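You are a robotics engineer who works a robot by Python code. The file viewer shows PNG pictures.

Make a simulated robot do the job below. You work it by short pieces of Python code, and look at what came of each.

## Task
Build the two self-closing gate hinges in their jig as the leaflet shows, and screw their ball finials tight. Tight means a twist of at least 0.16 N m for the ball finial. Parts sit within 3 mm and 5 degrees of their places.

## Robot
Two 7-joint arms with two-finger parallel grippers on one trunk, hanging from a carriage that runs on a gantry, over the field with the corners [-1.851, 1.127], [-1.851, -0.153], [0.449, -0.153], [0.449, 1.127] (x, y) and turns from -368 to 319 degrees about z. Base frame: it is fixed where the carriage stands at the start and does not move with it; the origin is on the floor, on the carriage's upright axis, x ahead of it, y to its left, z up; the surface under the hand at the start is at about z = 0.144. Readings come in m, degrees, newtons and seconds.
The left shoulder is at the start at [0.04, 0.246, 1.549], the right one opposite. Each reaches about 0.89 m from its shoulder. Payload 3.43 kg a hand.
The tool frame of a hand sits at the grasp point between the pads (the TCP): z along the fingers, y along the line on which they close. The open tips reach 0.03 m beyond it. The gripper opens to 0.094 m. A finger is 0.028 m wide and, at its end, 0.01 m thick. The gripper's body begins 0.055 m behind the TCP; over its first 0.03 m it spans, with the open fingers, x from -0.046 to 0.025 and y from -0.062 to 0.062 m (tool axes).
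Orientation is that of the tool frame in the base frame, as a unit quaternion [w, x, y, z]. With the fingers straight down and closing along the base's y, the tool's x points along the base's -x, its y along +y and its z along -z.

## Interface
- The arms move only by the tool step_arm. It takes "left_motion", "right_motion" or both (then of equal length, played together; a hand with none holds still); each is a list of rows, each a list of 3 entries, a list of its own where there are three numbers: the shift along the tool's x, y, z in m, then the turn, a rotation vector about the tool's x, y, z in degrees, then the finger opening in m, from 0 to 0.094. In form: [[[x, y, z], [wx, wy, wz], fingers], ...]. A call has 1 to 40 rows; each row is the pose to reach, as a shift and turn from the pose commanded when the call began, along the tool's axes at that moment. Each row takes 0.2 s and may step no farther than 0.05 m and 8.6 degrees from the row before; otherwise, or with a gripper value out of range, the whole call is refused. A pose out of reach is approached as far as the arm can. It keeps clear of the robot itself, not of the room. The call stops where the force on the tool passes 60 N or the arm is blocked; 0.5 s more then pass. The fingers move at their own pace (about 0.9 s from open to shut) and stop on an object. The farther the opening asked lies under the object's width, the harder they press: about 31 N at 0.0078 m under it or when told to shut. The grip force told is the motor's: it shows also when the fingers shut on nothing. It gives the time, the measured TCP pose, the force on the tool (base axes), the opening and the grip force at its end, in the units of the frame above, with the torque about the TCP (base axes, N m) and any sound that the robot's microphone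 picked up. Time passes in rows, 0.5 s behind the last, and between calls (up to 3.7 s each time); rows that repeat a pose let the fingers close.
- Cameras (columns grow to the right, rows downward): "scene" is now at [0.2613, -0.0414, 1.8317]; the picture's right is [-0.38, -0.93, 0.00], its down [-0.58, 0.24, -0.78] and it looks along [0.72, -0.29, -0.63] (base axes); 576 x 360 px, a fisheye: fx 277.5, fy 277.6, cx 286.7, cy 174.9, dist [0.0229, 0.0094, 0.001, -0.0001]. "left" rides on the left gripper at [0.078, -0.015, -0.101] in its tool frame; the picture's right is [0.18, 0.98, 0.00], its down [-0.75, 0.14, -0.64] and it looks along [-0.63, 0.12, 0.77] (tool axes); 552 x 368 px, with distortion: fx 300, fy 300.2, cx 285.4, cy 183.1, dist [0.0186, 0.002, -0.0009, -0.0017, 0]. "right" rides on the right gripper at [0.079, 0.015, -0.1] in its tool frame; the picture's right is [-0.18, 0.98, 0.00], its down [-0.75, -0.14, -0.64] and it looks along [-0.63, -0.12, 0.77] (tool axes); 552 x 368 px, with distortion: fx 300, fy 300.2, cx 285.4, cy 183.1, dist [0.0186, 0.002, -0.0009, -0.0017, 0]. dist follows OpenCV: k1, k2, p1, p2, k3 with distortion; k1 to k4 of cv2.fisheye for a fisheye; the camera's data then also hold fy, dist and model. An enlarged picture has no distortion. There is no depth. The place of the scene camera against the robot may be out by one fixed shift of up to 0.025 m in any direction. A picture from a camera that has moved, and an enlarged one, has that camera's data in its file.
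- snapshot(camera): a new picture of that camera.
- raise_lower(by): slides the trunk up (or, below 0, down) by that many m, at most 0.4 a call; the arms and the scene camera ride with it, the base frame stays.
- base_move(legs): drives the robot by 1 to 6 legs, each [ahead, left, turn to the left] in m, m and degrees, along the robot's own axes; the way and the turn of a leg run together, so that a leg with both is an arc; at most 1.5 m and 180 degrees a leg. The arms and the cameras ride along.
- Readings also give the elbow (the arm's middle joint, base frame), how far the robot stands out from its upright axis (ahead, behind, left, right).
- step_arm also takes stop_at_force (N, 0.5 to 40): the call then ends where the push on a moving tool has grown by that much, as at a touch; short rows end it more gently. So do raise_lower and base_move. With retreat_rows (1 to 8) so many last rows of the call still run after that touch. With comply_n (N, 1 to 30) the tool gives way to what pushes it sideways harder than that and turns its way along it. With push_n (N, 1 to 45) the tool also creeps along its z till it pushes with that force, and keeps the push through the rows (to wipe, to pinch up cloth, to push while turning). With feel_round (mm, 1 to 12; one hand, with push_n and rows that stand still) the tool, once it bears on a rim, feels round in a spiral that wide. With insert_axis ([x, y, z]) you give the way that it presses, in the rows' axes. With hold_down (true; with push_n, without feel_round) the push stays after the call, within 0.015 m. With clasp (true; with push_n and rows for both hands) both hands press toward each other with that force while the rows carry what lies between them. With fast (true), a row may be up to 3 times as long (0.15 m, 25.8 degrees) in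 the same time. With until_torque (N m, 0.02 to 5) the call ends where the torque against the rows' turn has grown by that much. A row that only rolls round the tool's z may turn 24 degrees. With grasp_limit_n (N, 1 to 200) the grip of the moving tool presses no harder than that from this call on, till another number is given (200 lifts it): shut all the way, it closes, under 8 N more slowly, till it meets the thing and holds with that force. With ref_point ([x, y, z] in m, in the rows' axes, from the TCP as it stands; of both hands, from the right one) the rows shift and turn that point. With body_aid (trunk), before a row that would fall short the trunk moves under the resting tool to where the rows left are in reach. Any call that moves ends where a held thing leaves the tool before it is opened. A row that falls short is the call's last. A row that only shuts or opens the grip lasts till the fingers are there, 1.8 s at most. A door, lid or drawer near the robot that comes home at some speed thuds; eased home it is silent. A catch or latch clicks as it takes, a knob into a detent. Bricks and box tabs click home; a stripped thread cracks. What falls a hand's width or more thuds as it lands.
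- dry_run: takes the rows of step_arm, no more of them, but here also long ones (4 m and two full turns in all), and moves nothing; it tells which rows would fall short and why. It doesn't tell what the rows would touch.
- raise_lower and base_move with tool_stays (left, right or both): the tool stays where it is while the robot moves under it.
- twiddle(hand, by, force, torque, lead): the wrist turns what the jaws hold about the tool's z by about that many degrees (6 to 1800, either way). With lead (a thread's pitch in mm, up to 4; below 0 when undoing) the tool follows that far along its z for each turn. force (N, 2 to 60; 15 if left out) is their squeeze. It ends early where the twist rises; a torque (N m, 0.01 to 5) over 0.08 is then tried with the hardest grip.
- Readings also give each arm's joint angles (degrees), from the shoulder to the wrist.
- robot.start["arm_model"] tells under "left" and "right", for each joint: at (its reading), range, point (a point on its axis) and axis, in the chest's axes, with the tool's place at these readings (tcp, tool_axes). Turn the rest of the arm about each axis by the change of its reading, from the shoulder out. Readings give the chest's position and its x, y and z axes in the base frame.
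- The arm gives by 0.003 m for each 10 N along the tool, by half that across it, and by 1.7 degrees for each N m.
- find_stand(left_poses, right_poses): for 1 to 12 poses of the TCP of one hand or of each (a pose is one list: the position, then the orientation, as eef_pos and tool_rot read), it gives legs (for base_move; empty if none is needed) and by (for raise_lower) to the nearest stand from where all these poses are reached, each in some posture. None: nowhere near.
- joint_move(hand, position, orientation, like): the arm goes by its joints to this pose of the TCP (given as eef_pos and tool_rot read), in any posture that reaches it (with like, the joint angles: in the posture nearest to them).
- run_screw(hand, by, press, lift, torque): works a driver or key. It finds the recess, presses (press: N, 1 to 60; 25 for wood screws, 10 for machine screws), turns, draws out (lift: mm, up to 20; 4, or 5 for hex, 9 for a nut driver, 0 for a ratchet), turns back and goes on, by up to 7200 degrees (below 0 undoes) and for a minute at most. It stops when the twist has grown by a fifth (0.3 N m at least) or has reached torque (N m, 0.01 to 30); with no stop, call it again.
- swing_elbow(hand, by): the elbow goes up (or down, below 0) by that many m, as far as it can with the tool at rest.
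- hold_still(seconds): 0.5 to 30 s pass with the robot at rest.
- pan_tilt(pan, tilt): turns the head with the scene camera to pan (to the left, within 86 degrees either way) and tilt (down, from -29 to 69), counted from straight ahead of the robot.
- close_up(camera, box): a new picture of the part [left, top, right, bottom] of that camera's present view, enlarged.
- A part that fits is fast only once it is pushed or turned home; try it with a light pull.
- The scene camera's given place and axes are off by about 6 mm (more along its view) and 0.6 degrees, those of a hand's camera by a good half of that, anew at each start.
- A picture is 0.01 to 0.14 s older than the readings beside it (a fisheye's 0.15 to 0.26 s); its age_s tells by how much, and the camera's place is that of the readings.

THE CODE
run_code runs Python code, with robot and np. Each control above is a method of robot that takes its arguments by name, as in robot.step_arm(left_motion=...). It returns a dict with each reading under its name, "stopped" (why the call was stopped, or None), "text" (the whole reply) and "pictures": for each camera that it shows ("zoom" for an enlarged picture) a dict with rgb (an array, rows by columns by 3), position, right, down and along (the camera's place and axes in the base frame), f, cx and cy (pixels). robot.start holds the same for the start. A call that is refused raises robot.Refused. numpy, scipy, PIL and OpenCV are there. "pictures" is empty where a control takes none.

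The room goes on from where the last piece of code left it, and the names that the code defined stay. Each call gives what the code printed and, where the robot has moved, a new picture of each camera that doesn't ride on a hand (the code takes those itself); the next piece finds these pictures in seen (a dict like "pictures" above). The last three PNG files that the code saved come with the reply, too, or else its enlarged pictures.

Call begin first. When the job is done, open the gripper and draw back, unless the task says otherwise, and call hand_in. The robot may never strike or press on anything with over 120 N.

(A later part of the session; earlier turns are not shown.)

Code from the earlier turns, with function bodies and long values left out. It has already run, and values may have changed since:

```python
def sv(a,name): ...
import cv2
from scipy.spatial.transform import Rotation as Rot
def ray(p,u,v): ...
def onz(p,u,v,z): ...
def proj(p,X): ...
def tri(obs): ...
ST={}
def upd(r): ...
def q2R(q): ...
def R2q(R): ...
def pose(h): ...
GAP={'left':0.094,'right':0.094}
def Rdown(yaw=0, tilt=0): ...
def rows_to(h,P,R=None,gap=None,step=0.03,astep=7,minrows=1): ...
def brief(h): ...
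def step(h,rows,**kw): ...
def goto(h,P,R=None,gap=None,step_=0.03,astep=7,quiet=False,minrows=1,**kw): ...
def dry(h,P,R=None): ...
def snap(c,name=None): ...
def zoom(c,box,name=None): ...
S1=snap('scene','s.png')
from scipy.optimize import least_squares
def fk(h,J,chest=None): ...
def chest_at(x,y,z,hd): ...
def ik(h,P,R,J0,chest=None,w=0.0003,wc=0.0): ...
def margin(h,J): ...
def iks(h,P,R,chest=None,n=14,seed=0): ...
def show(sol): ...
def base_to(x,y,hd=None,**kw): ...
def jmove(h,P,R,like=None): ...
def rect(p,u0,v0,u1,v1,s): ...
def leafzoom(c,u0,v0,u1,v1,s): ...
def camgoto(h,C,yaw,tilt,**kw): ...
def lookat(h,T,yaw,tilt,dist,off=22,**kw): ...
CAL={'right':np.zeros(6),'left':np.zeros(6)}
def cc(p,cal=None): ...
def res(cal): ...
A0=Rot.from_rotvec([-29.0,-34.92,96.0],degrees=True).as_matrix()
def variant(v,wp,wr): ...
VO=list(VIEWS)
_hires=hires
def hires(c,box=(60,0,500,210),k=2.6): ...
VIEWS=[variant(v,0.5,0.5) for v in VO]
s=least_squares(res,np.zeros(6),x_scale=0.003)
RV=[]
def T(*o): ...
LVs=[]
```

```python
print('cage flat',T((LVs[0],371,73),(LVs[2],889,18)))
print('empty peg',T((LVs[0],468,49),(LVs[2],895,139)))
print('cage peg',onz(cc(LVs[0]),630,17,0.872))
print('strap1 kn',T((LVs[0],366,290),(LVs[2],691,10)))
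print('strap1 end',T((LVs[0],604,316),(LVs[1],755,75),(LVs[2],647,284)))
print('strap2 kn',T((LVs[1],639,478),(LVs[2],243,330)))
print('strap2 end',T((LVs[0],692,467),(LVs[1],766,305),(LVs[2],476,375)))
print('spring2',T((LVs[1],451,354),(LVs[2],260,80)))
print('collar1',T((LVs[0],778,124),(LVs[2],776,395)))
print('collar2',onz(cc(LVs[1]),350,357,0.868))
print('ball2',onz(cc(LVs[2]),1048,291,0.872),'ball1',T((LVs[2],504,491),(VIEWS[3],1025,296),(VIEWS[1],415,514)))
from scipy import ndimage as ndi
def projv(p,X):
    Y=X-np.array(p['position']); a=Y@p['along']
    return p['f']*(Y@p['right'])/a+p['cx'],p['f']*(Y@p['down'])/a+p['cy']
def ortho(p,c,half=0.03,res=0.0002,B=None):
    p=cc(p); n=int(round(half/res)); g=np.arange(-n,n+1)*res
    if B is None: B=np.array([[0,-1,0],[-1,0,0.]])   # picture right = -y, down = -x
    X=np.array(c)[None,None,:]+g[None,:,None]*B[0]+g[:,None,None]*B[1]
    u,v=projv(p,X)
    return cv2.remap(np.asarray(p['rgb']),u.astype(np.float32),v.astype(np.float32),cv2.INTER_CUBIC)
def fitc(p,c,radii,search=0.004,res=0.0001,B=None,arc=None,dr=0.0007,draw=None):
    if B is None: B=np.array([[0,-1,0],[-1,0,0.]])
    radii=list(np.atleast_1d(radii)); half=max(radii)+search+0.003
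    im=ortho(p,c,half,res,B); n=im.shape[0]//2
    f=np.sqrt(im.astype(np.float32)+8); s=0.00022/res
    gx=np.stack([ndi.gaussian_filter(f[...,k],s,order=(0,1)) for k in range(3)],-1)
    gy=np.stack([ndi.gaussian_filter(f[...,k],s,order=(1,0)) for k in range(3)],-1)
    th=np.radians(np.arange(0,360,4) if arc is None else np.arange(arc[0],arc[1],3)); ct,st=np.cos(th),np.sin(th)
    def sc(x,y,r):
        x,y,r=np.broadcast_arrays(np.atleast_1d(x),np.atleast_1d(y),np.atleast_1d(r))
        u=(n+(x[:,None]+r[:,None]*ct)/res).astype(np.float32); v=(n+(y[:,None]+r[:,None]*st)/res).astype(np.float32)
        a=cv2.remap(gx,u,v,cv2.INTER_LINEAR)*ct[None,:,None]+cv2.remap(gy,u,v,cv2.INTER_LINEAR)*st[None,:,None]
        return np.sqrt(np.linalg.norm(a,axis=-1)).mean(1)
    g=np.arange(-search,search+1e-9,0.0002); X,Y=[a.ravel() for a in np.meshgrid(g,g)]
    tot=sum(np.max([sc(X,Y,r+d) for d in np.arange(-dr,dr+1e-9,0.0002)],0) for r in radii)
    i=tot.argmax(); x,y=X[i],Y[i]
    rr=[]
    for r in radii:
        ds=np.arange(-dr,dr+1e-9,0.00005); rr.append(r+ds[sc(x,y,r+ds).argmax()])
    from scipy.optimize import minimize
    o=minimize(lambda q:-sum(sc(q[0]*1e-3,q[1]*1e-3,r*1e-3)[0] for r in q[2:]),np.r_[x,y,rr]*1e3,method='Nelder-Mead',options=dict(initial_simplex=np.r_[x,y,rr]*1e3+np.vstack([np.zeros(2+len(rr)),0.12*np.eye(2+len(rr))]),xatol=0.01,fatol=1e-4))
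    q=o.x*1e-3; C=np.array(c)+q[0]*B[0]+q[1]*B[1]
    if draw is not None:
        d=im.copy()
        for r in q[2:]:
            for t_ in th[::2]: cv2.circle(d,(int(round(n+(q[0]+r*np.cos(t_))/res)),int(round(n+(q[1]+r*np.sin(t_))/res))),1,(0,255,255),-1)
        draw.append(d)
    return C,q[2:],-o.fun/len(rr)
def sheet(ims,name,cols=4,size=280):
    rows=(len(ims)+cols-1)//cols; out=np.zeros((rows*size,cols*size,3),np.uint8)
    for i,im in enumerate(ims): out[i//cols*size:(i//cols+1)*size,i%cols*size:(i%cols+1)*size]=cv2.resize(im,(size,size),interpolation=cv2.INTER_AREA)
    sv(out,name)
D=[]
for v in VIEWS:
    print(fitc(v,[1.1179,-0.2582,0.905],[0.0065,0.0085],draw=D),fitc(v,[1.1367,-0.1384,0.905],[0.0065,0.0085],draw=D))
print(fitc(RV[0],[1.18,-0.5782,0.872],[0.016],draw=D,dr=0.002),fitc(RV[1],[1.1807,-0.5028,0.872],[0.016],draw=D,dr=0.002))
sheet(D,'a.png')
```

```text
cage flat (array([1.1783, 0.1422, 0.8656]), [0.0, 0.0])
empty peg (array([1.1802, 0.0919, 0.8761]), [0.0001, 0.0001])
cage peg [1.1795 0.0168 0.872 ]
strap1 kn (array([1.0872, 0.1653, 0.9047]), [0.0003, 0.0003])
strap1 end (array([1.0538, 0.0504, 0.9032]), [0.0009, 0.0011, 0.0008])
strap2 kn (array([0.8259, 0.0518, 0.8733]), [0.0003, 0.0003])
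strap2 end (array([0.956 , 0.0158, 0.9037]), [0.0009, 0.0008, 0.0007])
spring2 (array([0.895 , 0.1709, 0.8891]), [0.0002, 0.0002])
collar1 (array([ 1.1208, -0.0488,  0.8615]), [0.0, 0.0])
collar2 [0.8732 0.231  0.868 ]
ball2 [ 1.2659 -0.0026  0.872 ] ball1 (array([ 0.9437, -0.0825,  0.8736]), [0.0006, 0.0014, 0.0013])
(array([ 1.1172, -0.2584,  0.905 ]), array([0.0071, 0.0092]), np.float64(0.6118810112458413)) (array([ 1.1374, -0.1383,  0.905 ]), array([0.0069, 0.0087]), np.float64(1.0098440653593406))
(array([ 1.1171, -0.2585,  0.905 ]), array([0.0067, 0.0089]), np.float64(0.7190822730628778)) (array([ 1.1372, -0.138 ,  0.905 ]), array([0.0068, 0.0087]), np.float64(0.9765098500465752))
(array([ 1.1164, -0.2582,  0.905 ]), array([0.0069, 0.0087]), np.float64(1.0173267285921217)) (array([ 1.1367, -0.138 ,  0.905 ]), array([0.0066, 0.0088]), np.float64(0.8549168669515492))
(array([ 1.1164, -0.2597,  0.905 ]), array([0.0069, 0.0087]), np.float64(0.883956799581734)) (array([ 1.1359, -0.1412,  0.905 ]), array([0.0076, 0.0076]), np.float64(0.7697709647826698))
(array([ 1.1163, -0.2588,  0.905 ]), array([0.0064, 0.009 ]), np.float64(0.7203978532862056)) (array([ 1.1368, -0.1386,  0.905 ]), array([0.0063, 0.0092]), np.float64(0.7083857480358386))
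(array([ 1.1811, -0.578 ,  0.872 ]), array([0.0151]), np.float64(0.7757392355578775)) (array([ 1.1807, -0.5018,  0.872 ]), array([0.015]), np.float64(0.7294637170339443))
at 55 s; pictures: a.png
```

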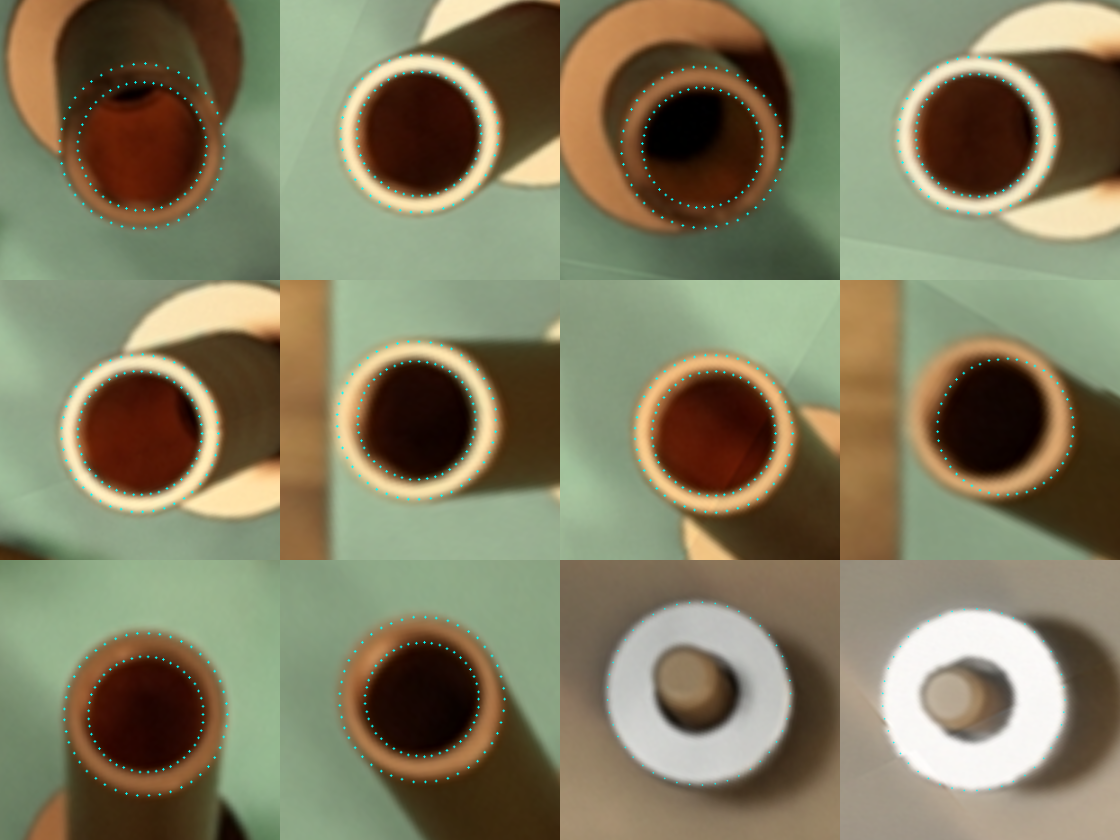

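```python
CMD={h:pose(h) for h in ['left','right']}
LOG=[]
def resync(h): CMD[h]=pose(h)
def rows_to(h,P,R=None,gap=None,step=0.03,astep=7,minrows=1):
    p0,R0=CMD[h]
    if R is None: R=R0
    if P is None: P=p0
    g=GAP[h] if gap is None else gap
    d=R0.T@(np.array(P,float)-p0); w=Rot.from_matrix(R0.T@R).as_rotvec(degrees=True)
    n=max(minrows,int(np.ceil(np.linalg.norm(d)/step)),int(np.ceil(np.linalg.norm(w)/astep)))
    return [[(d*i/n).tolist(),(w*i/n).tolist(),float(g)] for i in range(1,n+1)]
def step(h,rows,**kw):
    r=upd(robot.step_arm(**{h+'_motion':rows},**kw)); GAP[h]=rows[-1][2]
    p0,R0=CMD[h]; CMD[h]=(p0+R0@np.array(rows[-1][0]),R0@Rot.from_rotvec(rows[-1][1],degrees=True).as_matrix())
    p,R=pose(h); dp=p-CMD[h][0]; dw=Rot.from_matrix(R@CMD[h][1].T).as_rotvec(degrees=True)
    LOG.append((h,dp,dw))
    if r['stopped'] or any(k in kw for k in('push_n','comply_n','feel_round')) or np.linalg.norm(dp)>0.006 or np.linalg.norm(dw)>2.5:
        print('resync',r['stopped'],dp,dw); resync(h)
    for l in r['text'].split('\n'):
        if any(w in l.lower() for w in('sound','heard','short','microph','note')): print('>>',l)
    return r
def jmove(h,P,R,like=None):
    kw={} if like is None else dict(like=[float(x) for x in like])
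    r=upd(robot.joint_move(hand=h,position=[float(x) for x in P],orientation=R2q(R),**kw)); brief(h); print('elbow',ST[h+'_elbow'],'chest',ST['chest position'])
    CMD[h]=(np.array(P,float),R)
    if np.linalg.norm(pose(h)[0]-P)>0.004: resync(h)
    return r
def tag(z,h='right'):
    z=dict(z); z['hand']=h; z['tp'],z['tR']=pose(h); z['cmd']=CMD[h]; z['J']=np.array(ST[h+'_joint angles']); z['chest']=(np.array(ST['chest position']),np.array(ST['chest axes']).T); z['gap']=ST[h+'_finger_gap']
    return z
NOM=dict(f=300.,fy=300.2,cx=285.4,cy=183.1)
def camnow(h='right'):
    p,R=CMD[h]; A=R@A0
    return cc(dict(NOM,position=p+R@np.array([0.079,0.0145,-0.0995]),right=A[:,0],down=A[:,1],along=A[:,2],hand=h))
def zat(X,half=0.03,h='right',raw=False):
    c=camnow(h); u,v=proj(c,np.array(X,float)); d=(np.array(X)-c['position'])@c['along']
    w=min(max(300*half/d*1.5,46),275); hh=w*2/3
    if not(0<u<552 and 0<v<368): return None
    u=np.clip(u,w,552-w); v=np.clip(v,hh,368-hh)
    z=tag(zoom(h,[u-w,v-hh,u+w,v+hh]),h)
    return z if raw else variant(z,0.5,0.5)
r=jmove('right',[1.12,-0.12,1.13],Rdown(180,0),[5.0, 95.5, -72.3, 87.4, -22.6, 7.9, -21.5])
TG={'A':np.array([1.1167,-0.2586,0.905]),'B':np.array([1.137,-0.1383,0.905]),'C':np.array([1.1205,-0.047,0.862])}
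CV=[]
for yaw,tilt,dist,off in [(180,0,0.25,22),(180,-30,0.24,28),(230,-20,0.25,18),(280,0,0.26,25),(280,-25,0.24,30),(220,15,0.3,22),(140,-20,0.25,20),(90,0,0.25,25),(90,-30,0.24,30),(50,-10,0.27,18),(15,5,0.26,25),(100,15,0.34,28)]:
    lookat('right',TG['B'],yaw,tilt,dist,off,quiet=True)
    v={k:zat(X,0.02,raw=True) for k,X in TG.items()}; CV.append(v)
    print(yaw,tilt,CMD['right'][0],LOG[-1][1]*1000,LOG[-1][2],ST['right_elbow'],ST['right_joint angles'])
```

```text
right pos [ 1.1204 -0.1206  1.1302] z [ 0.     0.002 -1.   ] y [-0.002 -1.    -0.002] F [1.0, 0.3, 0.1] T [0.0, 0.01, -0.03] gap 0.0942 gf 0.0 J [6.7, 90.6, -52.9, 88.1, -43.6, 1.9, -21.3] stopped None
elbow [1.0081, -0.2885, 1.6022] chest [0.4406, -0.1465, 1.6203]
180 0 [ 1.1517 -0.1308  1.0368] [ 0.9484 -1.1    -0.496 ] [ 0.1146 -0.      0.    ] [0.9991, -0.2633, 1.5041] [10.4, 73.4, -53.9, 62.6, -44.5, 3.0, -36.7]
180 -30 [ 1.1102 -0.1305  1.0188] [ 0.6919  0.9    -0.3513] [-0.081  -0.1285 -0.1403] [0.9913, -0.29, 1.5015] [-1.6, 74.9, -58.6, 86.6, -15.2, -39.5, -28.5]
230 -20 [ 1.0999 -0.1708  1.0339] [ 0.3867 -0.7697  0.5411] [-0.0448 -0.3589  0.1629] [0.998, -0.3023, 1.5599] [-7.0, 85.1, -68.2, 86.3, 4.5, -7.7, -73.3]
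280 0 [ 1.1245 -0.1091  1.0406] [ 0.653  -0.6613 -1.14  ] [-0.0141  0.1615  0.0659] [1.0025, -0.2605, 1.5176] [17.4, 75.4, -63.8, 70.1, -42.7, 0.8, -129.4]
280 -25 [ 1.1308 -0.1479  1.0201] [-0.0805 -1.0543 -0.5691] [ 0.0979 -0.057   0.0419] [0.9914, -0.2971, 1.5117] [-3.2, 76.5, -63.5, 62.9, -2.0, 27.1, -124.4]
220 15 [ 1.1932 -0.0833  1.0684] [0.8337 0.4385 0.4552] [-0.104   0.1193 -0.1321] [0.9677, -0.0984, 1.4558] [53.5, 47.6, -125.5, 16.0, -53.0, 49.3, -73.1]
140 -20 [ 1.1112 -0.1068  1.034 ] [ 1.4467 -0.2785 -0.1111] [-0.      0.1324 -0.1602] [0.9992, -0.2332, 1.5032] [27.6, 71.4, -75.1, 76.4, -49.3, -25.0, 21.6]
90 0 [ 1.1445 -0.165   1.0316] [ 1.2    -0.3454  0.1231] [ 0.081  -0.081  -0.3242] [1.0016, -0.2724, 1.5247] [12.5, 77.6, -66.5, 66.7, -35.5, 6.6, 59.2]
90 -30 [ 1.1448 -0.1199  1.0189] [ 0.9    -0.416   0.2025] [ 0.0797 -0.0363  0.1775] [0.946, -0.0878, 1.4219] [42.8, 42.5, -83.7, 13.9, -70.3, -5.7, 43.3]
50 -10 [ 1.157  -0.1252  1.0602] [ 1.1213 -0.2752  0.0266] [-0.0102  0.2468 -0.0239] [0.9978, -0.2219, 1.4858] [24.7, 68.1, -56.8, 49.7, -64.5, 2.1, 85.1]
15 5 [ 1.0977 -0.1563  1.0374] [ 0.7705 -0.4235  0.2676] [ 0.0277  0.15   -0.2777] [0.9995, -0.2967, 1.5452] [-7.8, 82.0, -49.2, 83.4, -29.3, -6.0, 140.3]
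100 15 [ 1.1642 -0.2652  1.0775] [-0.0474  0.2856 -0.1144] [0.0687 0.211  0.2519] [1.0031, -0.3069, 1.5807] [-20.6, 89.0, -61.3, 67.4, 5.5, 29.4, 62.3]
at 81 s; pictures: scene, 181_zoom.png, 183_zoom.png, 184_zoom.png
```

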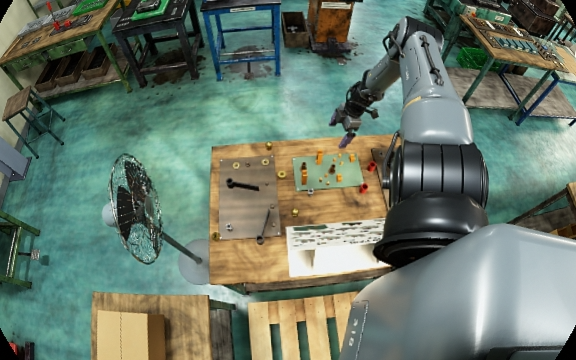

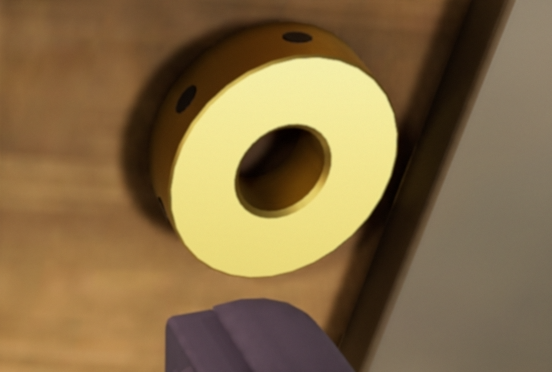

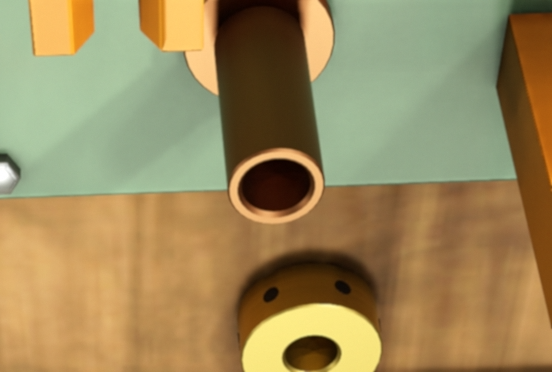

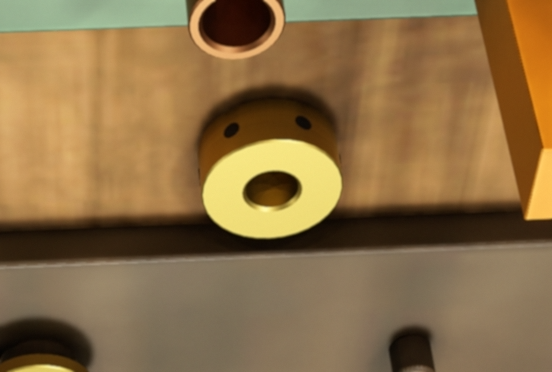

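```python
D=[];OB=[]
RAD={'A':[0.0067,0.0088],'B':[0.0067,0.0088],'C':[0.0068,0.017]}
for i,v in enumerate(CV):
    for k,z in v.items():
        if z is None: continue
        zz=variant(z,0.5,0.5)
        C,rr,s_=fitc(zz,TG[k],RAD[k],search=0.003,draw=D,dr=0.0006)
        u,vv=proj(cc(zz),C); OB.append((i,k,z,u,vv,rr,s_))
        cv2.putText(D[-1],f'{len(D)-1}',(5,30),0,1,(255,255,255),2)
sheet(D,'a.png',cols=7,size=165)
print(len(OB))
```

```text
29
at 81 s; pictures: a.png
```

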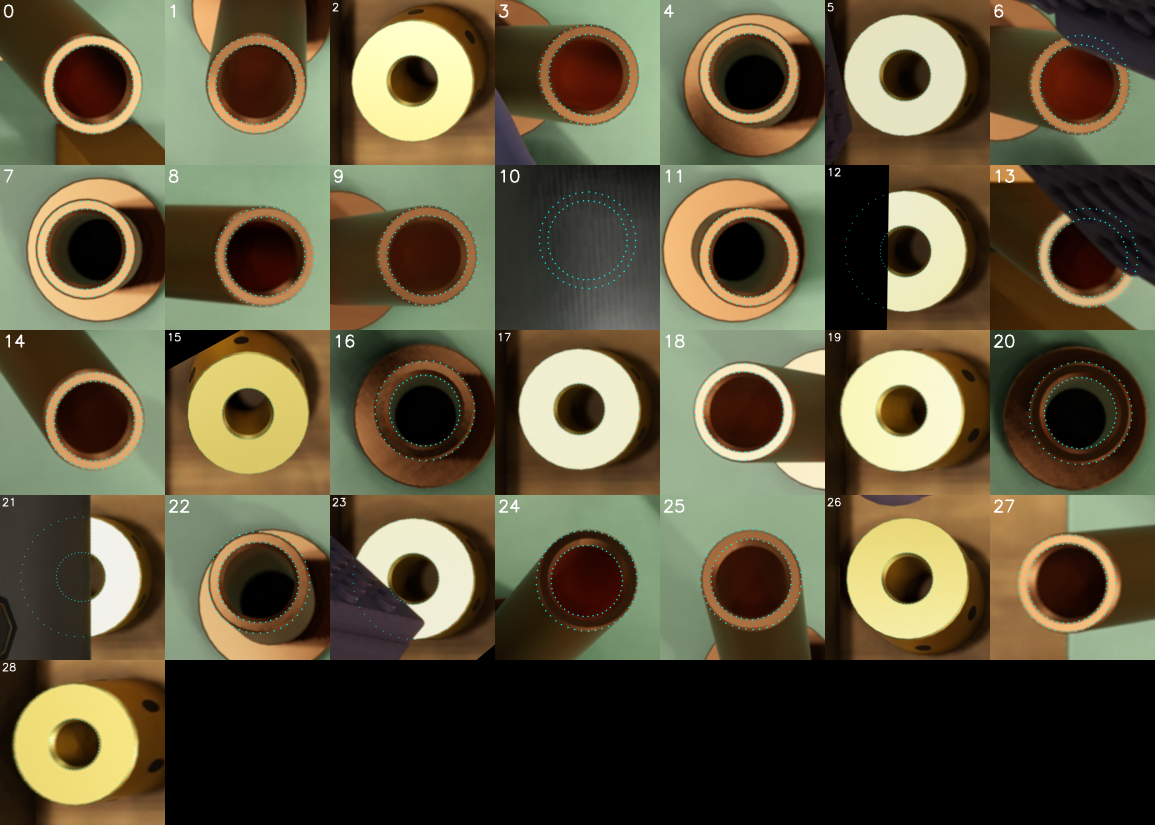

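```python
OBg=[o for j,o in enumerate(OB) if j not in(10,20,24,16,21)]
C0=np.array([0.079,0.0145,-0.0995])
def mk(z,w):
    # w: weights of (command, tcp reading, picture pose)
    p,R=z['cmd']; Ap=np.stack([z['right'],z['down'],z['along']],1)
    pos=w[0]*(p+R@C0)+w[1]*(z['tp']+z['tR']@C0)+w[2]*np.array(z['position'])
    Ac=R@A0
    rv=w[1]*Rot.from_matrix(Ac.T@z['tR']@A0).as_rotvec()+w[2]*Rot.from_matrix(Ac.T@Ap).as_rotvec()
    A=Ac@Rot.from_rotvec(rv).as_matrix()
    q=dict(z); q['position']=pos; q['right'],q['down'],q['along']=A.T; return q
def res2(x,w,ob):
    cal=x[:7]; P=dict(zip('ABC',x[7:].reshape(3,3))); out=[]
    for i,k,z,u,v,rr,s_ in ob:
        q=cc(mk(z,w),cal); d=np.linalg.norm(P[k]-q['position'])
        out+=list((proj(q,P[k])-[u,v])/z['f']*d*1000)
    return np.r_[out,cal[:3]/0.004*0.3,cal[3:6]/0.007*0.3,cal[6]/FS*0.3]
for FS in [1e-5,0.01]:
  for w in [(1,0,0),(0,1,0),(0,0,1),(0,.5,.5),(.34,.33,.33),(.6,.2,.2),(.8,.1,.1)]:
    s=least_squares(res2,np.r_[CAL['right'],0,TG['A'],TG['B'],TG['C']],args=(w,OBg),x_scale=0.003)
    print(w,s.x[:7],np.std(s.fun[:-7]).round(3),s.x[7:])
print(0.3*np.sqrt(np.diag(np.linalg.inv(s.jac.T@s.jac))))
```

```text
(1, 0, 0) [ 0.0022  0.0074 -0.0025 -0.0043  0.0063 -0.0033  0.    ] 0.644 [ 1.116  -0.2595  0.9076  1.1356 -0.1398  0.9083  1.1192 -0.0475  0.8641]
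(0, 1, 0) [ 0.0044  0.0081 -0.001  -0.0005  0.0018 -0.0111  0.    ] 0.571 [ 1.1175 -0.2592  0.9072  1.1361 -0.1402  0.9085  1.1195 -0.0483  0.8641]
(0, 0, 1) [ 0.0027  0.008  -0.0042 -0.0048  0.002   0.0016 -0.    ] 0.565 [ 1.1159 -0.2605  0.9082  1.1366 -0.1397  0.9092  1.1209 -0.0467  0.8647]
(0, 0.5, 0.5) [ 0.0035  0.0081 -0.0026 -0.0026  0.0019 -0.0048  0.    ] 0.431 [ 1.1167 -0.2599  0.9077  1.1364 -0.14    0.9089  1.1202 -0.0475  0.8644]
(0.34, 0.33, 0.33) [ 0.0031  0.0078 -0.0026 -0.0032  0.0034 -0.0043  0.    ] 0.418 [ 1.1164 -0.2598  0.9076  1.1361 -0.1399  0.9087  1.1199 -0.0475  0.8643]
(0.6, 0.2, 0.2) [ 0.0027  0.0077 -0.0025 -0.0036  0.0046 -0.0039  0.    ] 0.478 [ 1.1163 -0.2597  0.9076  1.1359 -0.1398  0.9085  1.1196 -0.0475  0.8642]
(0.8, 0.1, 0.1) [ 0.0025  0.0075 -0.0025 -0.004   0.0055 -0.0036  0.    ] 0.553 [ 1.1161 -0.2596  0.9076  1.1357 -0.1398  0.9084  1.1194 -0.0475  0.8641]
(1, 0, 0) [ 0.0022  0.0074 -0.0028 -0.0041  0.0064 -0.0032  0.0015] 0.644 [ 1.116  -0.2595  0.9076  1.1356 -0.1398  0.9083  1.1192 -0.0476  0.8641]
(0, 1, 0) [ 0.0043  0.0082 -0.0016 -0.      0.002  -0.0109  0.003 ] 0.57 [ 1.1174 -0.2592  0.9072  1.1361 -0.1402  0.9086  1.1195 -0.0483  0.8641]
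(0, 0, 1) [ 0.0027  0.008  -0.0037 -0.0052  0.0018  0.0014 -0.002 ] 0.565 [ 1.1159 -0.2605  0.9082  1.1366 -0.1397  0.9092  1.1209 -0.0466  0.8647]
(0, 0.5, 0.5) [ 0.0035  0.0081 -0.003  -0.0023  0.002  -0.0046  0.0021] 0.43 [ 1.1167 -0.2599  0.9077  1.1364 -0.14    0.9089  1.1202 -0.0475  0.8644]
(0.34, 0.33, 0.33) [ 0.003   0.008  -0.0033 -0.0027  0.0036 -0.004   0.003 ] 0.417 [ 1.1164 -0.2598  0.9076  1.1361 -0.1399  0.9087  1.1199 -0.0475  0.8643]
(0.6, 0.2, 0.2) [ 0.0027  0.0078 -0.0032 -0.0032  0.0047 -0.0037  0.003 ] 0.477 [ 1.1162 -0.2597  0.9076  1.1359 -0.1398  0.9086  1.1196 -0.0475  0.8642]
(0.8, 0.1, 0.1) [ 0.0024  0.0076 -0.0031 -0.0036  0.0056 -0.0034  0.0025] 0.552 [ 1.1161 -0.2596  0.9076  1.1357 -0.1398  0.9084  1.1194 -0.0475  0.8642]
[0.0004 0.0006 0.0015 0.0019 0.0018 0.0022 0.0053 0.0003 0.0005 0.0005
 0.0001 0.0001 0.0003 0.0002 0.0003 0.0004]
at 81 s; pictures: none, as the robot has not moved
```

```python
FS=1e-5; W3=(.34,.33,.33)
s=least_squares(res2,np.r_[CAL['right'],0,TG['A'],TG['B'],TG['C']],args=(W3,OBg),x_scale=0.003)
CAL['right']=s.x[:6]; TG['A'],TG['B'],TG['C']=s.x[7:].reshape(3,3)
def zat(X,half=0.03,h='right'):
    c=camnow(h); u,v=proj(c,np.array(X,float)); d=(np.array(X)-c['position'])@c['along']
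    w=min(max(300*half/d*1.5,46),275); hh=w*2/3
    if not(-20<u<572 and -20<v<388): return None
    u=np.clip(u,w,552-w); v=np.clip(v,hh,368-hh)
    return mk(tag(zoom(h,[u-w,v-hh,u+w,v+hh]),h),W3)
def hires(c='right',box=(60,0,500,210),k=2.6): return mk(tag(_hires(c,box,k),c),W3)
def intool(z):
    q=dict(z); q['position']=C0; q['right'],q['down'],q['along']=A0.T; q.pop('caled',None); return cc(q)
def setgap(g,h='right',n=3,**kw):
    r=step(h,[[[0,0,0],[0,0,0],float(g)]]*n,**kw); return r
goto('right',[1.0,-0.28,1.1],Rdown(90,-10))
FG=[]
for g in [0.06,0.012]:
    setgap(g,n=6); V=hires('right',(150,50,430,235),4); FG.append(V); print(V['gap'])
    q=intool(V); im=V['rgb'].copy(); gg=V['gap']/2
    for sy in(-1,1):
        for x in(-0.014,-0.007,0,0.007,0.014):
            for z_ in(0,0.03):
                u,v=proj(q,np.array([x,sy*gg,z_])); cv2.circle(im,(int(round(u)),int(round(v))),3,(0,255,0) if x==0 else (255,255,0),-1)
    sv(im,f'f{len(FG)}.png')
print(intool(V)['position'])
```

```text
right pos [ 1.0015 -0.2799  1.1002] z [ 0.0055 -0.1719 -0.9851] y [-1.      0.0009 -0.0058] F [-0.3, 0.3, 0.0] T [-0.01, -0.03, 0.02] gap 0.0942 gf 0.0 J [-21.3, 100.5, -59.4, 108.2, -18.7, -10.7, 78.3] stopped None
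0.06
0.0119
[ 0.0741  0.0167 -0.1065]
at 87 s; pictures: scene, f1.png, f2.png
```

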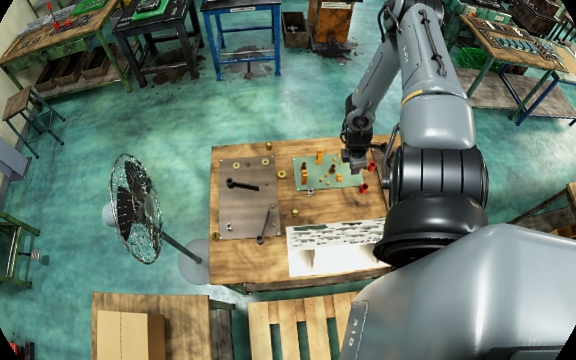

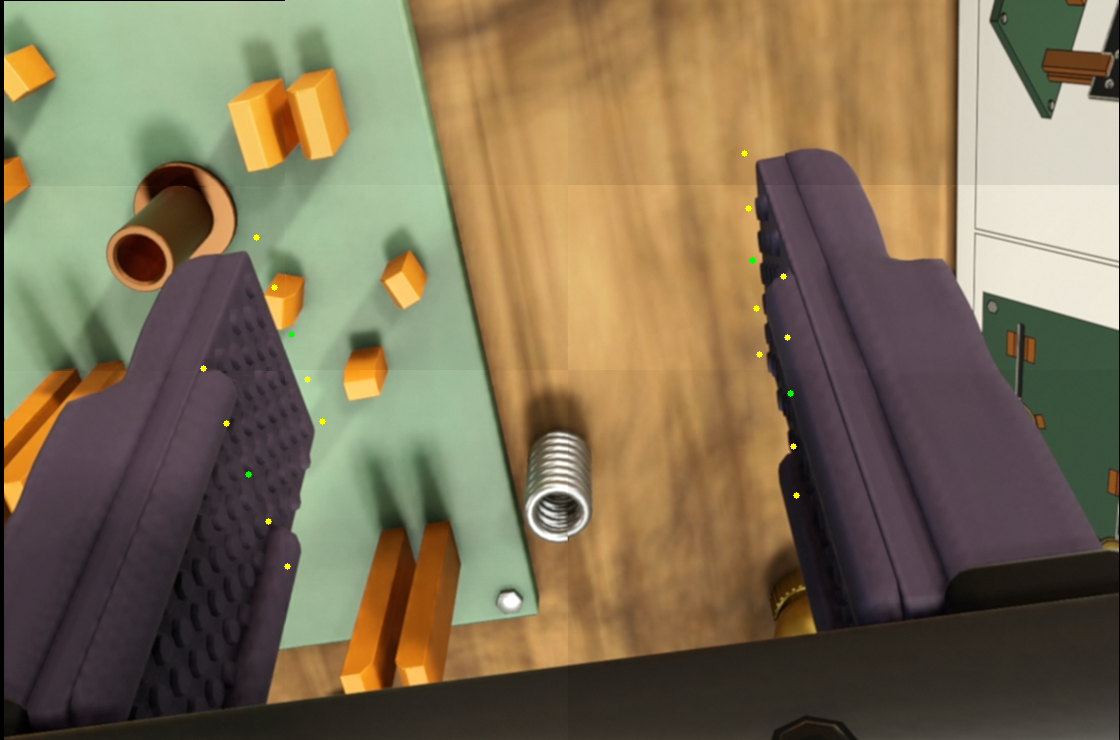

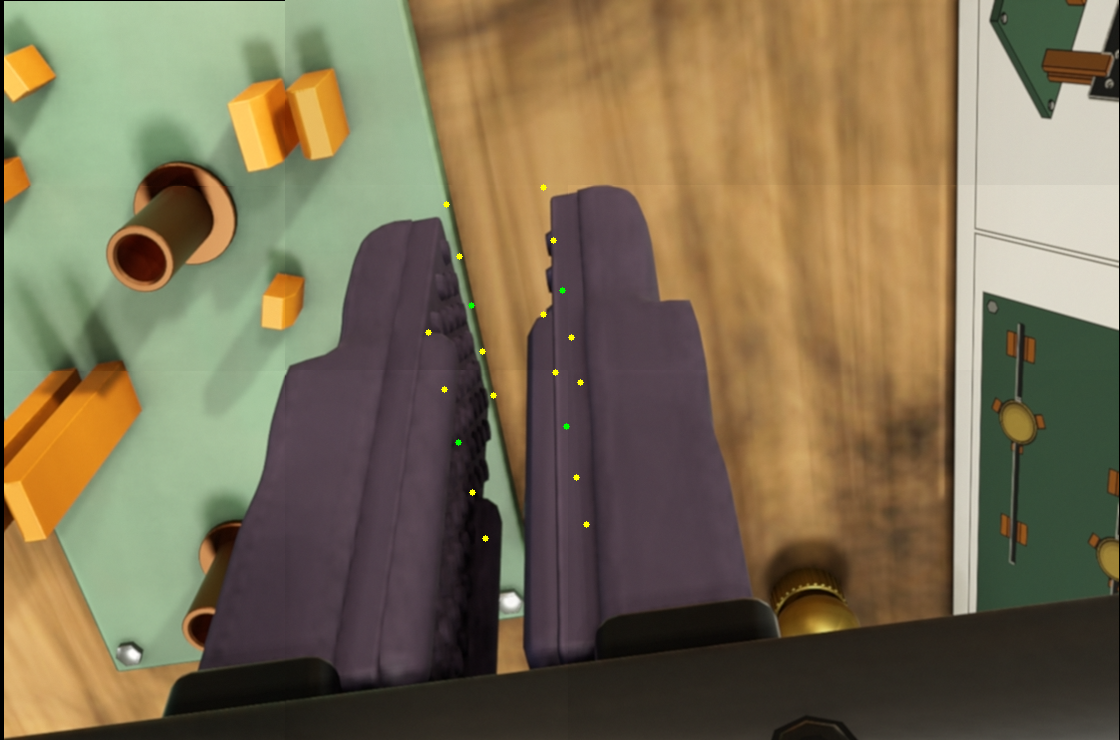

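```python
PL0={'position': np.array([0.1781, 0.1797, 1.207 ]), 'right': np.array([-1.841e-01,  9.829e-01, -1.000e-04]), 'down': np.array([0.7535, 0.1413, 0.6421]), 'along': np.array([ 0.6311,  0.1181, -0.7666]), 'f': 300.0, 'cx': 285.4, 'cy': 183.1}
S1c=dict(S1); S1c['position']=S1['position']+np.array([0.025,-0.02,-0.02])
print(tri([(PL0,297,224),(S1c,177,265)]))
SC=seen['scene']
print(tri([(S1,177,265),(SC,208,294)]),tri([(S1,122,278),(SC,148,313)]))
Jup=[5.0, 85, -72.3, 87.4, -22.6, 7.9, -21.5]
keys=dict(leaf1=([1.11,-0.525,0.965],200,0),leaf2=([0.96,-0.62,0.965],70,0),W1=([1.18,-0.653,0.89],150,-30),W4=([1.18,-0.50,0.89],150,-30),cageflat=([1.178,0.142,0.89],180,0),cage=([1.18,0.017,0.89],200,-30),strap1=([1.07,0.12,0.91],255,0),strap2=([0.87,0.04,0.91],165,0),collar2=([0.873,0.231,0.89],270,-15),ball2=([1.266,0,0.89],180,0),ball1=([0.944,-0.083,0.89],180,0),high=([1.17,-0.3,1.2],90,0),seat=([1.17,-0.28,0.94],90,-30))
for zc in [1.45,1.38,1.32]:
    ch=chest_at(0.44,-0.146,zc,70); print('chest',zc)
    for k,(P,yaw,tilt) in keys.items():
        J0=list(Jup); J0[6]=160-yaw
        J,e=ik('right',np.array(P),Rdown(yaw,tilt),J0,ch,wc=0.0005)
        print(' ',k,np.round(J),round(e,4),fk('right',J,ch)[2][3])
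```

```text
(array([0.6797, 0.2942, 0.7343]), [0.0075, 0.0075])
(array([0.6529, 0.2992, 0.7687]), [0.0022, 0.0022]) (array([0.5722, 0.5733, 0.7404]), [0.0013, 0.0013])
chest 1.45
  leaf1 [ -27.   89. -101.   63.   42.   19.  -23.] 0.0 [ 0.9945 -0.3304  1.4178]
  leaf2 [ -44.   77. -104.   68.   58.    2.  100.] 0.0 [ 0.9631 -0.3763  1.3813]
  W1 [-39.  51. -29.  10.   0.  22. -27.] 0.0021 [ 0.8841 -0.3918  1.259 ]
  W4 [-18.  82. -88.  63.   9. -11.  15.] 0.0 [ 0.9884 -0.3278  1.3761]
  cageflat [  59.   31. -147.   10.  -22.   50.   11.] 0.0028 [ 0.9165 -0.0184  1.2715]
  cage [ 24.  70. -66.  74. -23. -28. -51.] 0.0 [ 0.9984 -0.2324  1.3234]
  strap1 [ 53.  55. -81.  60. -60.  -7. -93.] 0.0 [ 0.9893 -0.1123  1.3205]
  strap2 [ 35.  63. -74. 105. -60. -30.  25.] 0.0 [ 0.9936 -0.1869  1.3066]
  collar2 [ 42.  44. -71.  79. -48. -28. -95.] 0.0 [ 0.9498 -0.094   1.2604]
  ball2 [  51.   44. -147.    9.   -5.   52.   13.] 0.0099 [ 0.958  -0.0988  1.2698]
  ball1 [ 13.  79. -67. 106. -40. -23.  -7.] 0.0 [ 1.0043 -0.2738  1.3649]
  high [ 20. 130. -77.  98. -36.  31.  59.] 0.0 [ 0.9247 -0.3459  1.6367]
  seat [ 26.  80. -76.  63. -66.  -5.  55.] 0.0 [ 1.0095 -0.263   1.3756]
chest 1.38
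  leaf1 [ -19.   98. -113.   73.   45.   20.  -25.] 0.0 [ 1.0022 -0.3135  1.4039]
  leaf2 [ -45.   84. -113.   77.   67.    1.   98.] 0.0 [ 0.9802 -0.3577  1.3425]
  W1 [-41.  73. -93.  41.  32.  -3.  32.] 0.0 [ 0.9518 -0.3811  1.2846]
  W4 [-16.  94. -94.  77.  13. -13.  16.] 0.0 [ 1.0033 -0.313   1.3738]
  cageflat [  71.   41. -120.   26.  -54.   29.  -21.] 0.0 [ 0.9608 -0.0216  1.2776]
  cage [ 24.  79. -61.  86. -31. -30. -46.] 0.0 [ 1.0098 -0.256   1.3007]
  strap1 [ 55.  61. -74.  71. -70. -10. -89.] 0.0 [ 1.0049 -0.1379  1.2776]
  strap2 [ 46.  68. -78. 115. -68. -26.  35.] 0.0 [ 1.0097 -0.1889  1.2781]
  collar2 [ 49.  50. -73.  90. -57. -28. -85.] 0.0 [ 0.9736 -0.0967  1.2273]
  ball2 [  67.   51. -132.   22.  -41.   43.  -23.] 0.0 [ 0.9894 -0.087   1.2705]
  ball1 [ 14.  89. -62. 117. -46. -21.  -1.] 0.0 [ 1.0105 -0.2867  1.3487]
  high [ 30. 134. -70.  96. -55.  34.  50.] 0.0 [ 0.8985 -0.3764  1.5709]
  seat [ 15.  90. -60.  75. -72.  -5.  57.] 0.0 [ 1.011  -0.2883  1.3599]
chest 1.32
  leaf1 [   2.  111. -125.   81.   34.   28.  -35.] 0.0 [ 0.9841 -0.3242  1.4149]
  leaf2 [ -46.   88. -120.   81.   76.    1.   97.] 0.0 [ 0.9886 -0.3453  1.3032]
  W1 [ -39.   82. -105.   53.   40.   -9.   35.] 0.0 [ 0.9786 -0.3562  1.2666]
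  W4 [ -12.  103. -100.   85.   15.  -12.   14.] 0.0 [ 1.0032 -0.3031  1.3686]
  cageflat [  75.   49. -101.   36.  -69.   12.  -30.] 0.0 [ 0.9871 -0.0521  1.2506]
  cage [ 24.  85. -56.  93. -39. -30. -41.] 0.0 [ 1.0134 -0.2716  1.2781]
  strap1 [ 69.  66. -86.  79. -73.  -6. -83.] 0.0 [ 1.017  -0.1465  1.2611]
  strap2 [ 58.  72. -83. 123. -75. -21.  43.] 0.0 [ 1.0184 -0.1911  1.2519]
  collar2 [ 57.  53. -76.  97. -64. -25. -76.] 0.0 [ 0.9891 -0.0945  1.203 ]
  ball2 [  74.   58. -113.   28.  -63.   27.  -42.] 0.0 [ 1.0064 -0.105   1.2505]
  ball1 [ 14.  97. -56. 125. -50. -17.   5.] 0.0 [ 1.0088 -0.2959  1.3369]
  high [ 25. 140. -65.  94. -57.  41.  48.] 0.0 [ 0.88   -0.3608  1.5424]
  seat [-21. 106. -37.  86. -62.   9.  66.] 0.0 [ 1.0128 -0.2577  1.3844]
at 87 s; pictures: none, as the robot has not moved
```

```python
goto('right',[1.08,-0.22,1.14],Rdown(180,30),gap=0.094)
r=upd(robot.raise_lower(by=-0.13,tool_stays='right')); print(r['stopped'],ST['chest position'],ST['right_elbow']); brief('right'); resync('right')
goto('right',[1.05,-0.22,1.16],Rdown(180,60)); print(ST['right_elbow'])
p=snap('right'); sv(p['rgb'][::-1,::-1],'a.png')
```

```text
right pos [ 1.0803 -0.221   1.1403] z [-0.5003 -0.     -0.8659] y [ 0. -1.  0.] F [0.8, 0.5, 0.5] T [0.01, 0.03, 0.01] gap 0.094 gf 0.0 J [-55.5, 97.3, -11.8, 74.8, -37.9, 45.9, -27.8] stopped None
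None [0.4393, -0.1459, 1.4898] [0.997, -0.2591, 1.6057]
right pos [ 1.0805 -0.2207  1.1408] z [-0.5003  0.003  -0.8659] y [-0.0044 -1.     -0.0009] F [-0.3, 0.0, -0.5] T [-0.01, -0.02, 0.02] gap 0.094 gf 0.1 J [-12.7, 116.0, -56.5, 92.0, -29.7, 52.3, -19.7] stopped None
right pos [ 1.0499 -0.2191  1.1595] z [-0.8647 -0.0025 -0.5023] y [ 0.0003 -1.      0.0045] F [0.6, 0.8, -0.8] T [0.01, -0.01, 0.02] gap 0.094 gf 0.0 J [-51.2, 114.9, -34.0, 76.8, -29.7, 88.2, -27.6] stopped None
[1.0202, -0.1937, 1.5491]
at 95 s; pictures: scene, a.png
```

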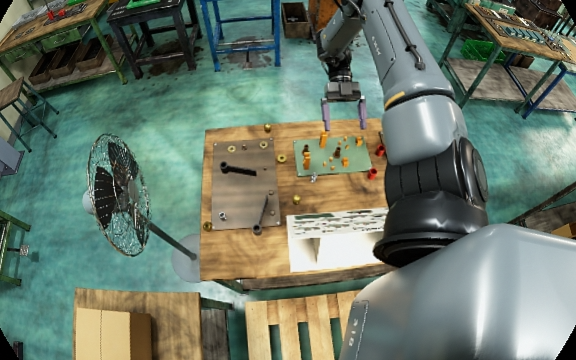

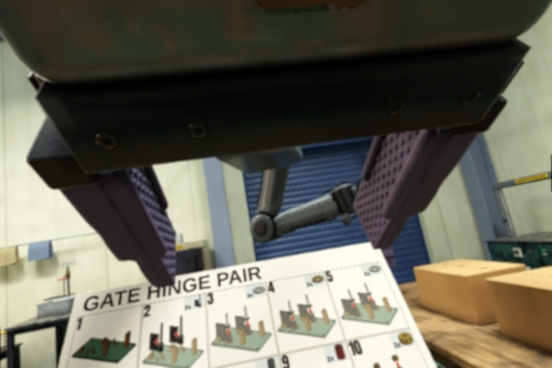

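```python
goto('right',[1.1,-0.24,1.1],Rdown(180,0))
r=upd(robot.raise_lower(by=-0.08,tool_stays='right')); print(r['stopped'],ST['chest position'],ST['right_elbow']); brief('right'); resync('right')
def vert(h,Tt,yaw,dist,tilt=-25,off=25,**kw): return lookat(h,Tt,yaw,tilt,dist,off,**kw)
JV=[]
for i,(Tt,yaw,tilt) in enumerate([([1.165,-0.30,0.87],180,-25),([1.165,-0.28,0.87],90,-10),([1.08,-0.22,0.87],90,-25),([1.08,-0.21,0.87],180,-5)]):
    lookat('right',Tt,yaw,tilt,0.27,25); print(ST['right_elbow'])
    V=hires('right',(130,10,450,210),3.6); JV.append(V)
sv(ortho(JV[0],[1.165,-0.30,0.88],0.065,0.000125),'a.png')
sv(ortho(JV[2],[1.08,-0.22,0.88],0.065,0.000125),'b.png')
sv(JV[1]['rgb'],'c.png')
```

```text
right pos [ 1.1002 -0.2396  1.0992] z [ 0.004  0.    -1.   ] y [ 0.004 -1.     0.   ] F [-0.9, 0.0, -0.2] T [-0.01, 0.01, 0.02] gap 0.094 gf 0.1 J [0.2, 118.4, -72.0, 107.5, -16.3, 11.6, -14.9] stopped None
None [0.4393, -0.1453, 1.4085] [0.9425, -0.2861, 1.6137]
right pos [ 1.1003 -0.2394  1.1001] z [ 0.002  0.    -1.   ] y [ 0.004 -1.     0.   ] F [-0.2, -0.2, 0.8] T [0.01, -0.01, 0.0] gap 0.094 gf 0.0 J [3.1, 131.2, -72.2, 113.6, -17.3, 18.7, -13.9] stopped None
right pos [ 1.1353 -0.295   1.014 ] z [ 0.4237 -0.003  -0.9058] y [ 0.003  -1.      0.0048] F [0.1, -0.3, 0.2] T [-0.01, 0.02, 0.01] gap 0.094 gf 0.1 J [5.9, 118.1, -89.1, 112.1, 2.0, -17.4, -21.5] stopped None
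[0.9726, -0.3123, 1.5415]
right pos [ 1.1716 -0.2901  1.0178] z [-0.0041 -0.1733 -0.9849] y [-1.     -0.001   0.0043] F [0.2, 1.3, -0.2] T [-0.03, -0.01, 0.01] gap 0.094 gf 0.0 J [18.1, 109.2, -75.9, 88.6, -42.7, 14.8, 60.1] stopped None
[0.989, -0.3205, 1.4909]
right pos [ 1.0857 -0.191   1.0161] z [-0.0006 -0.4252 -0.9051] y [-1.      0.0028 -0.0006] F [0.0, 0.7, 0.0] T [0.05, 0.02, 0.0] gap 0.094 gf 0.1 J [17.8, 95.9, -53.3, 99.7, -78.6, -5.8, 77.3] stopped None
[1.0081, -0.2945, 1.4243]
right pos [ 1.1027 -0.2046  1.0162] z [ 0.0819 -0.002  -0.9966] y [-0.0001 -1.      0.002 ] F [1.0, -0.8, 0.1] T [0.0, -0.03, 0.0] gap 0.094 gf 0.1 J [13.4, 114.8, -72.6, 109.6, -28.1, 2.7, -15.7] stopped None
[0.9758, -0.3184, 1.5248]
at 108 s; pictures: scene, a.png, b.png, c.png
```

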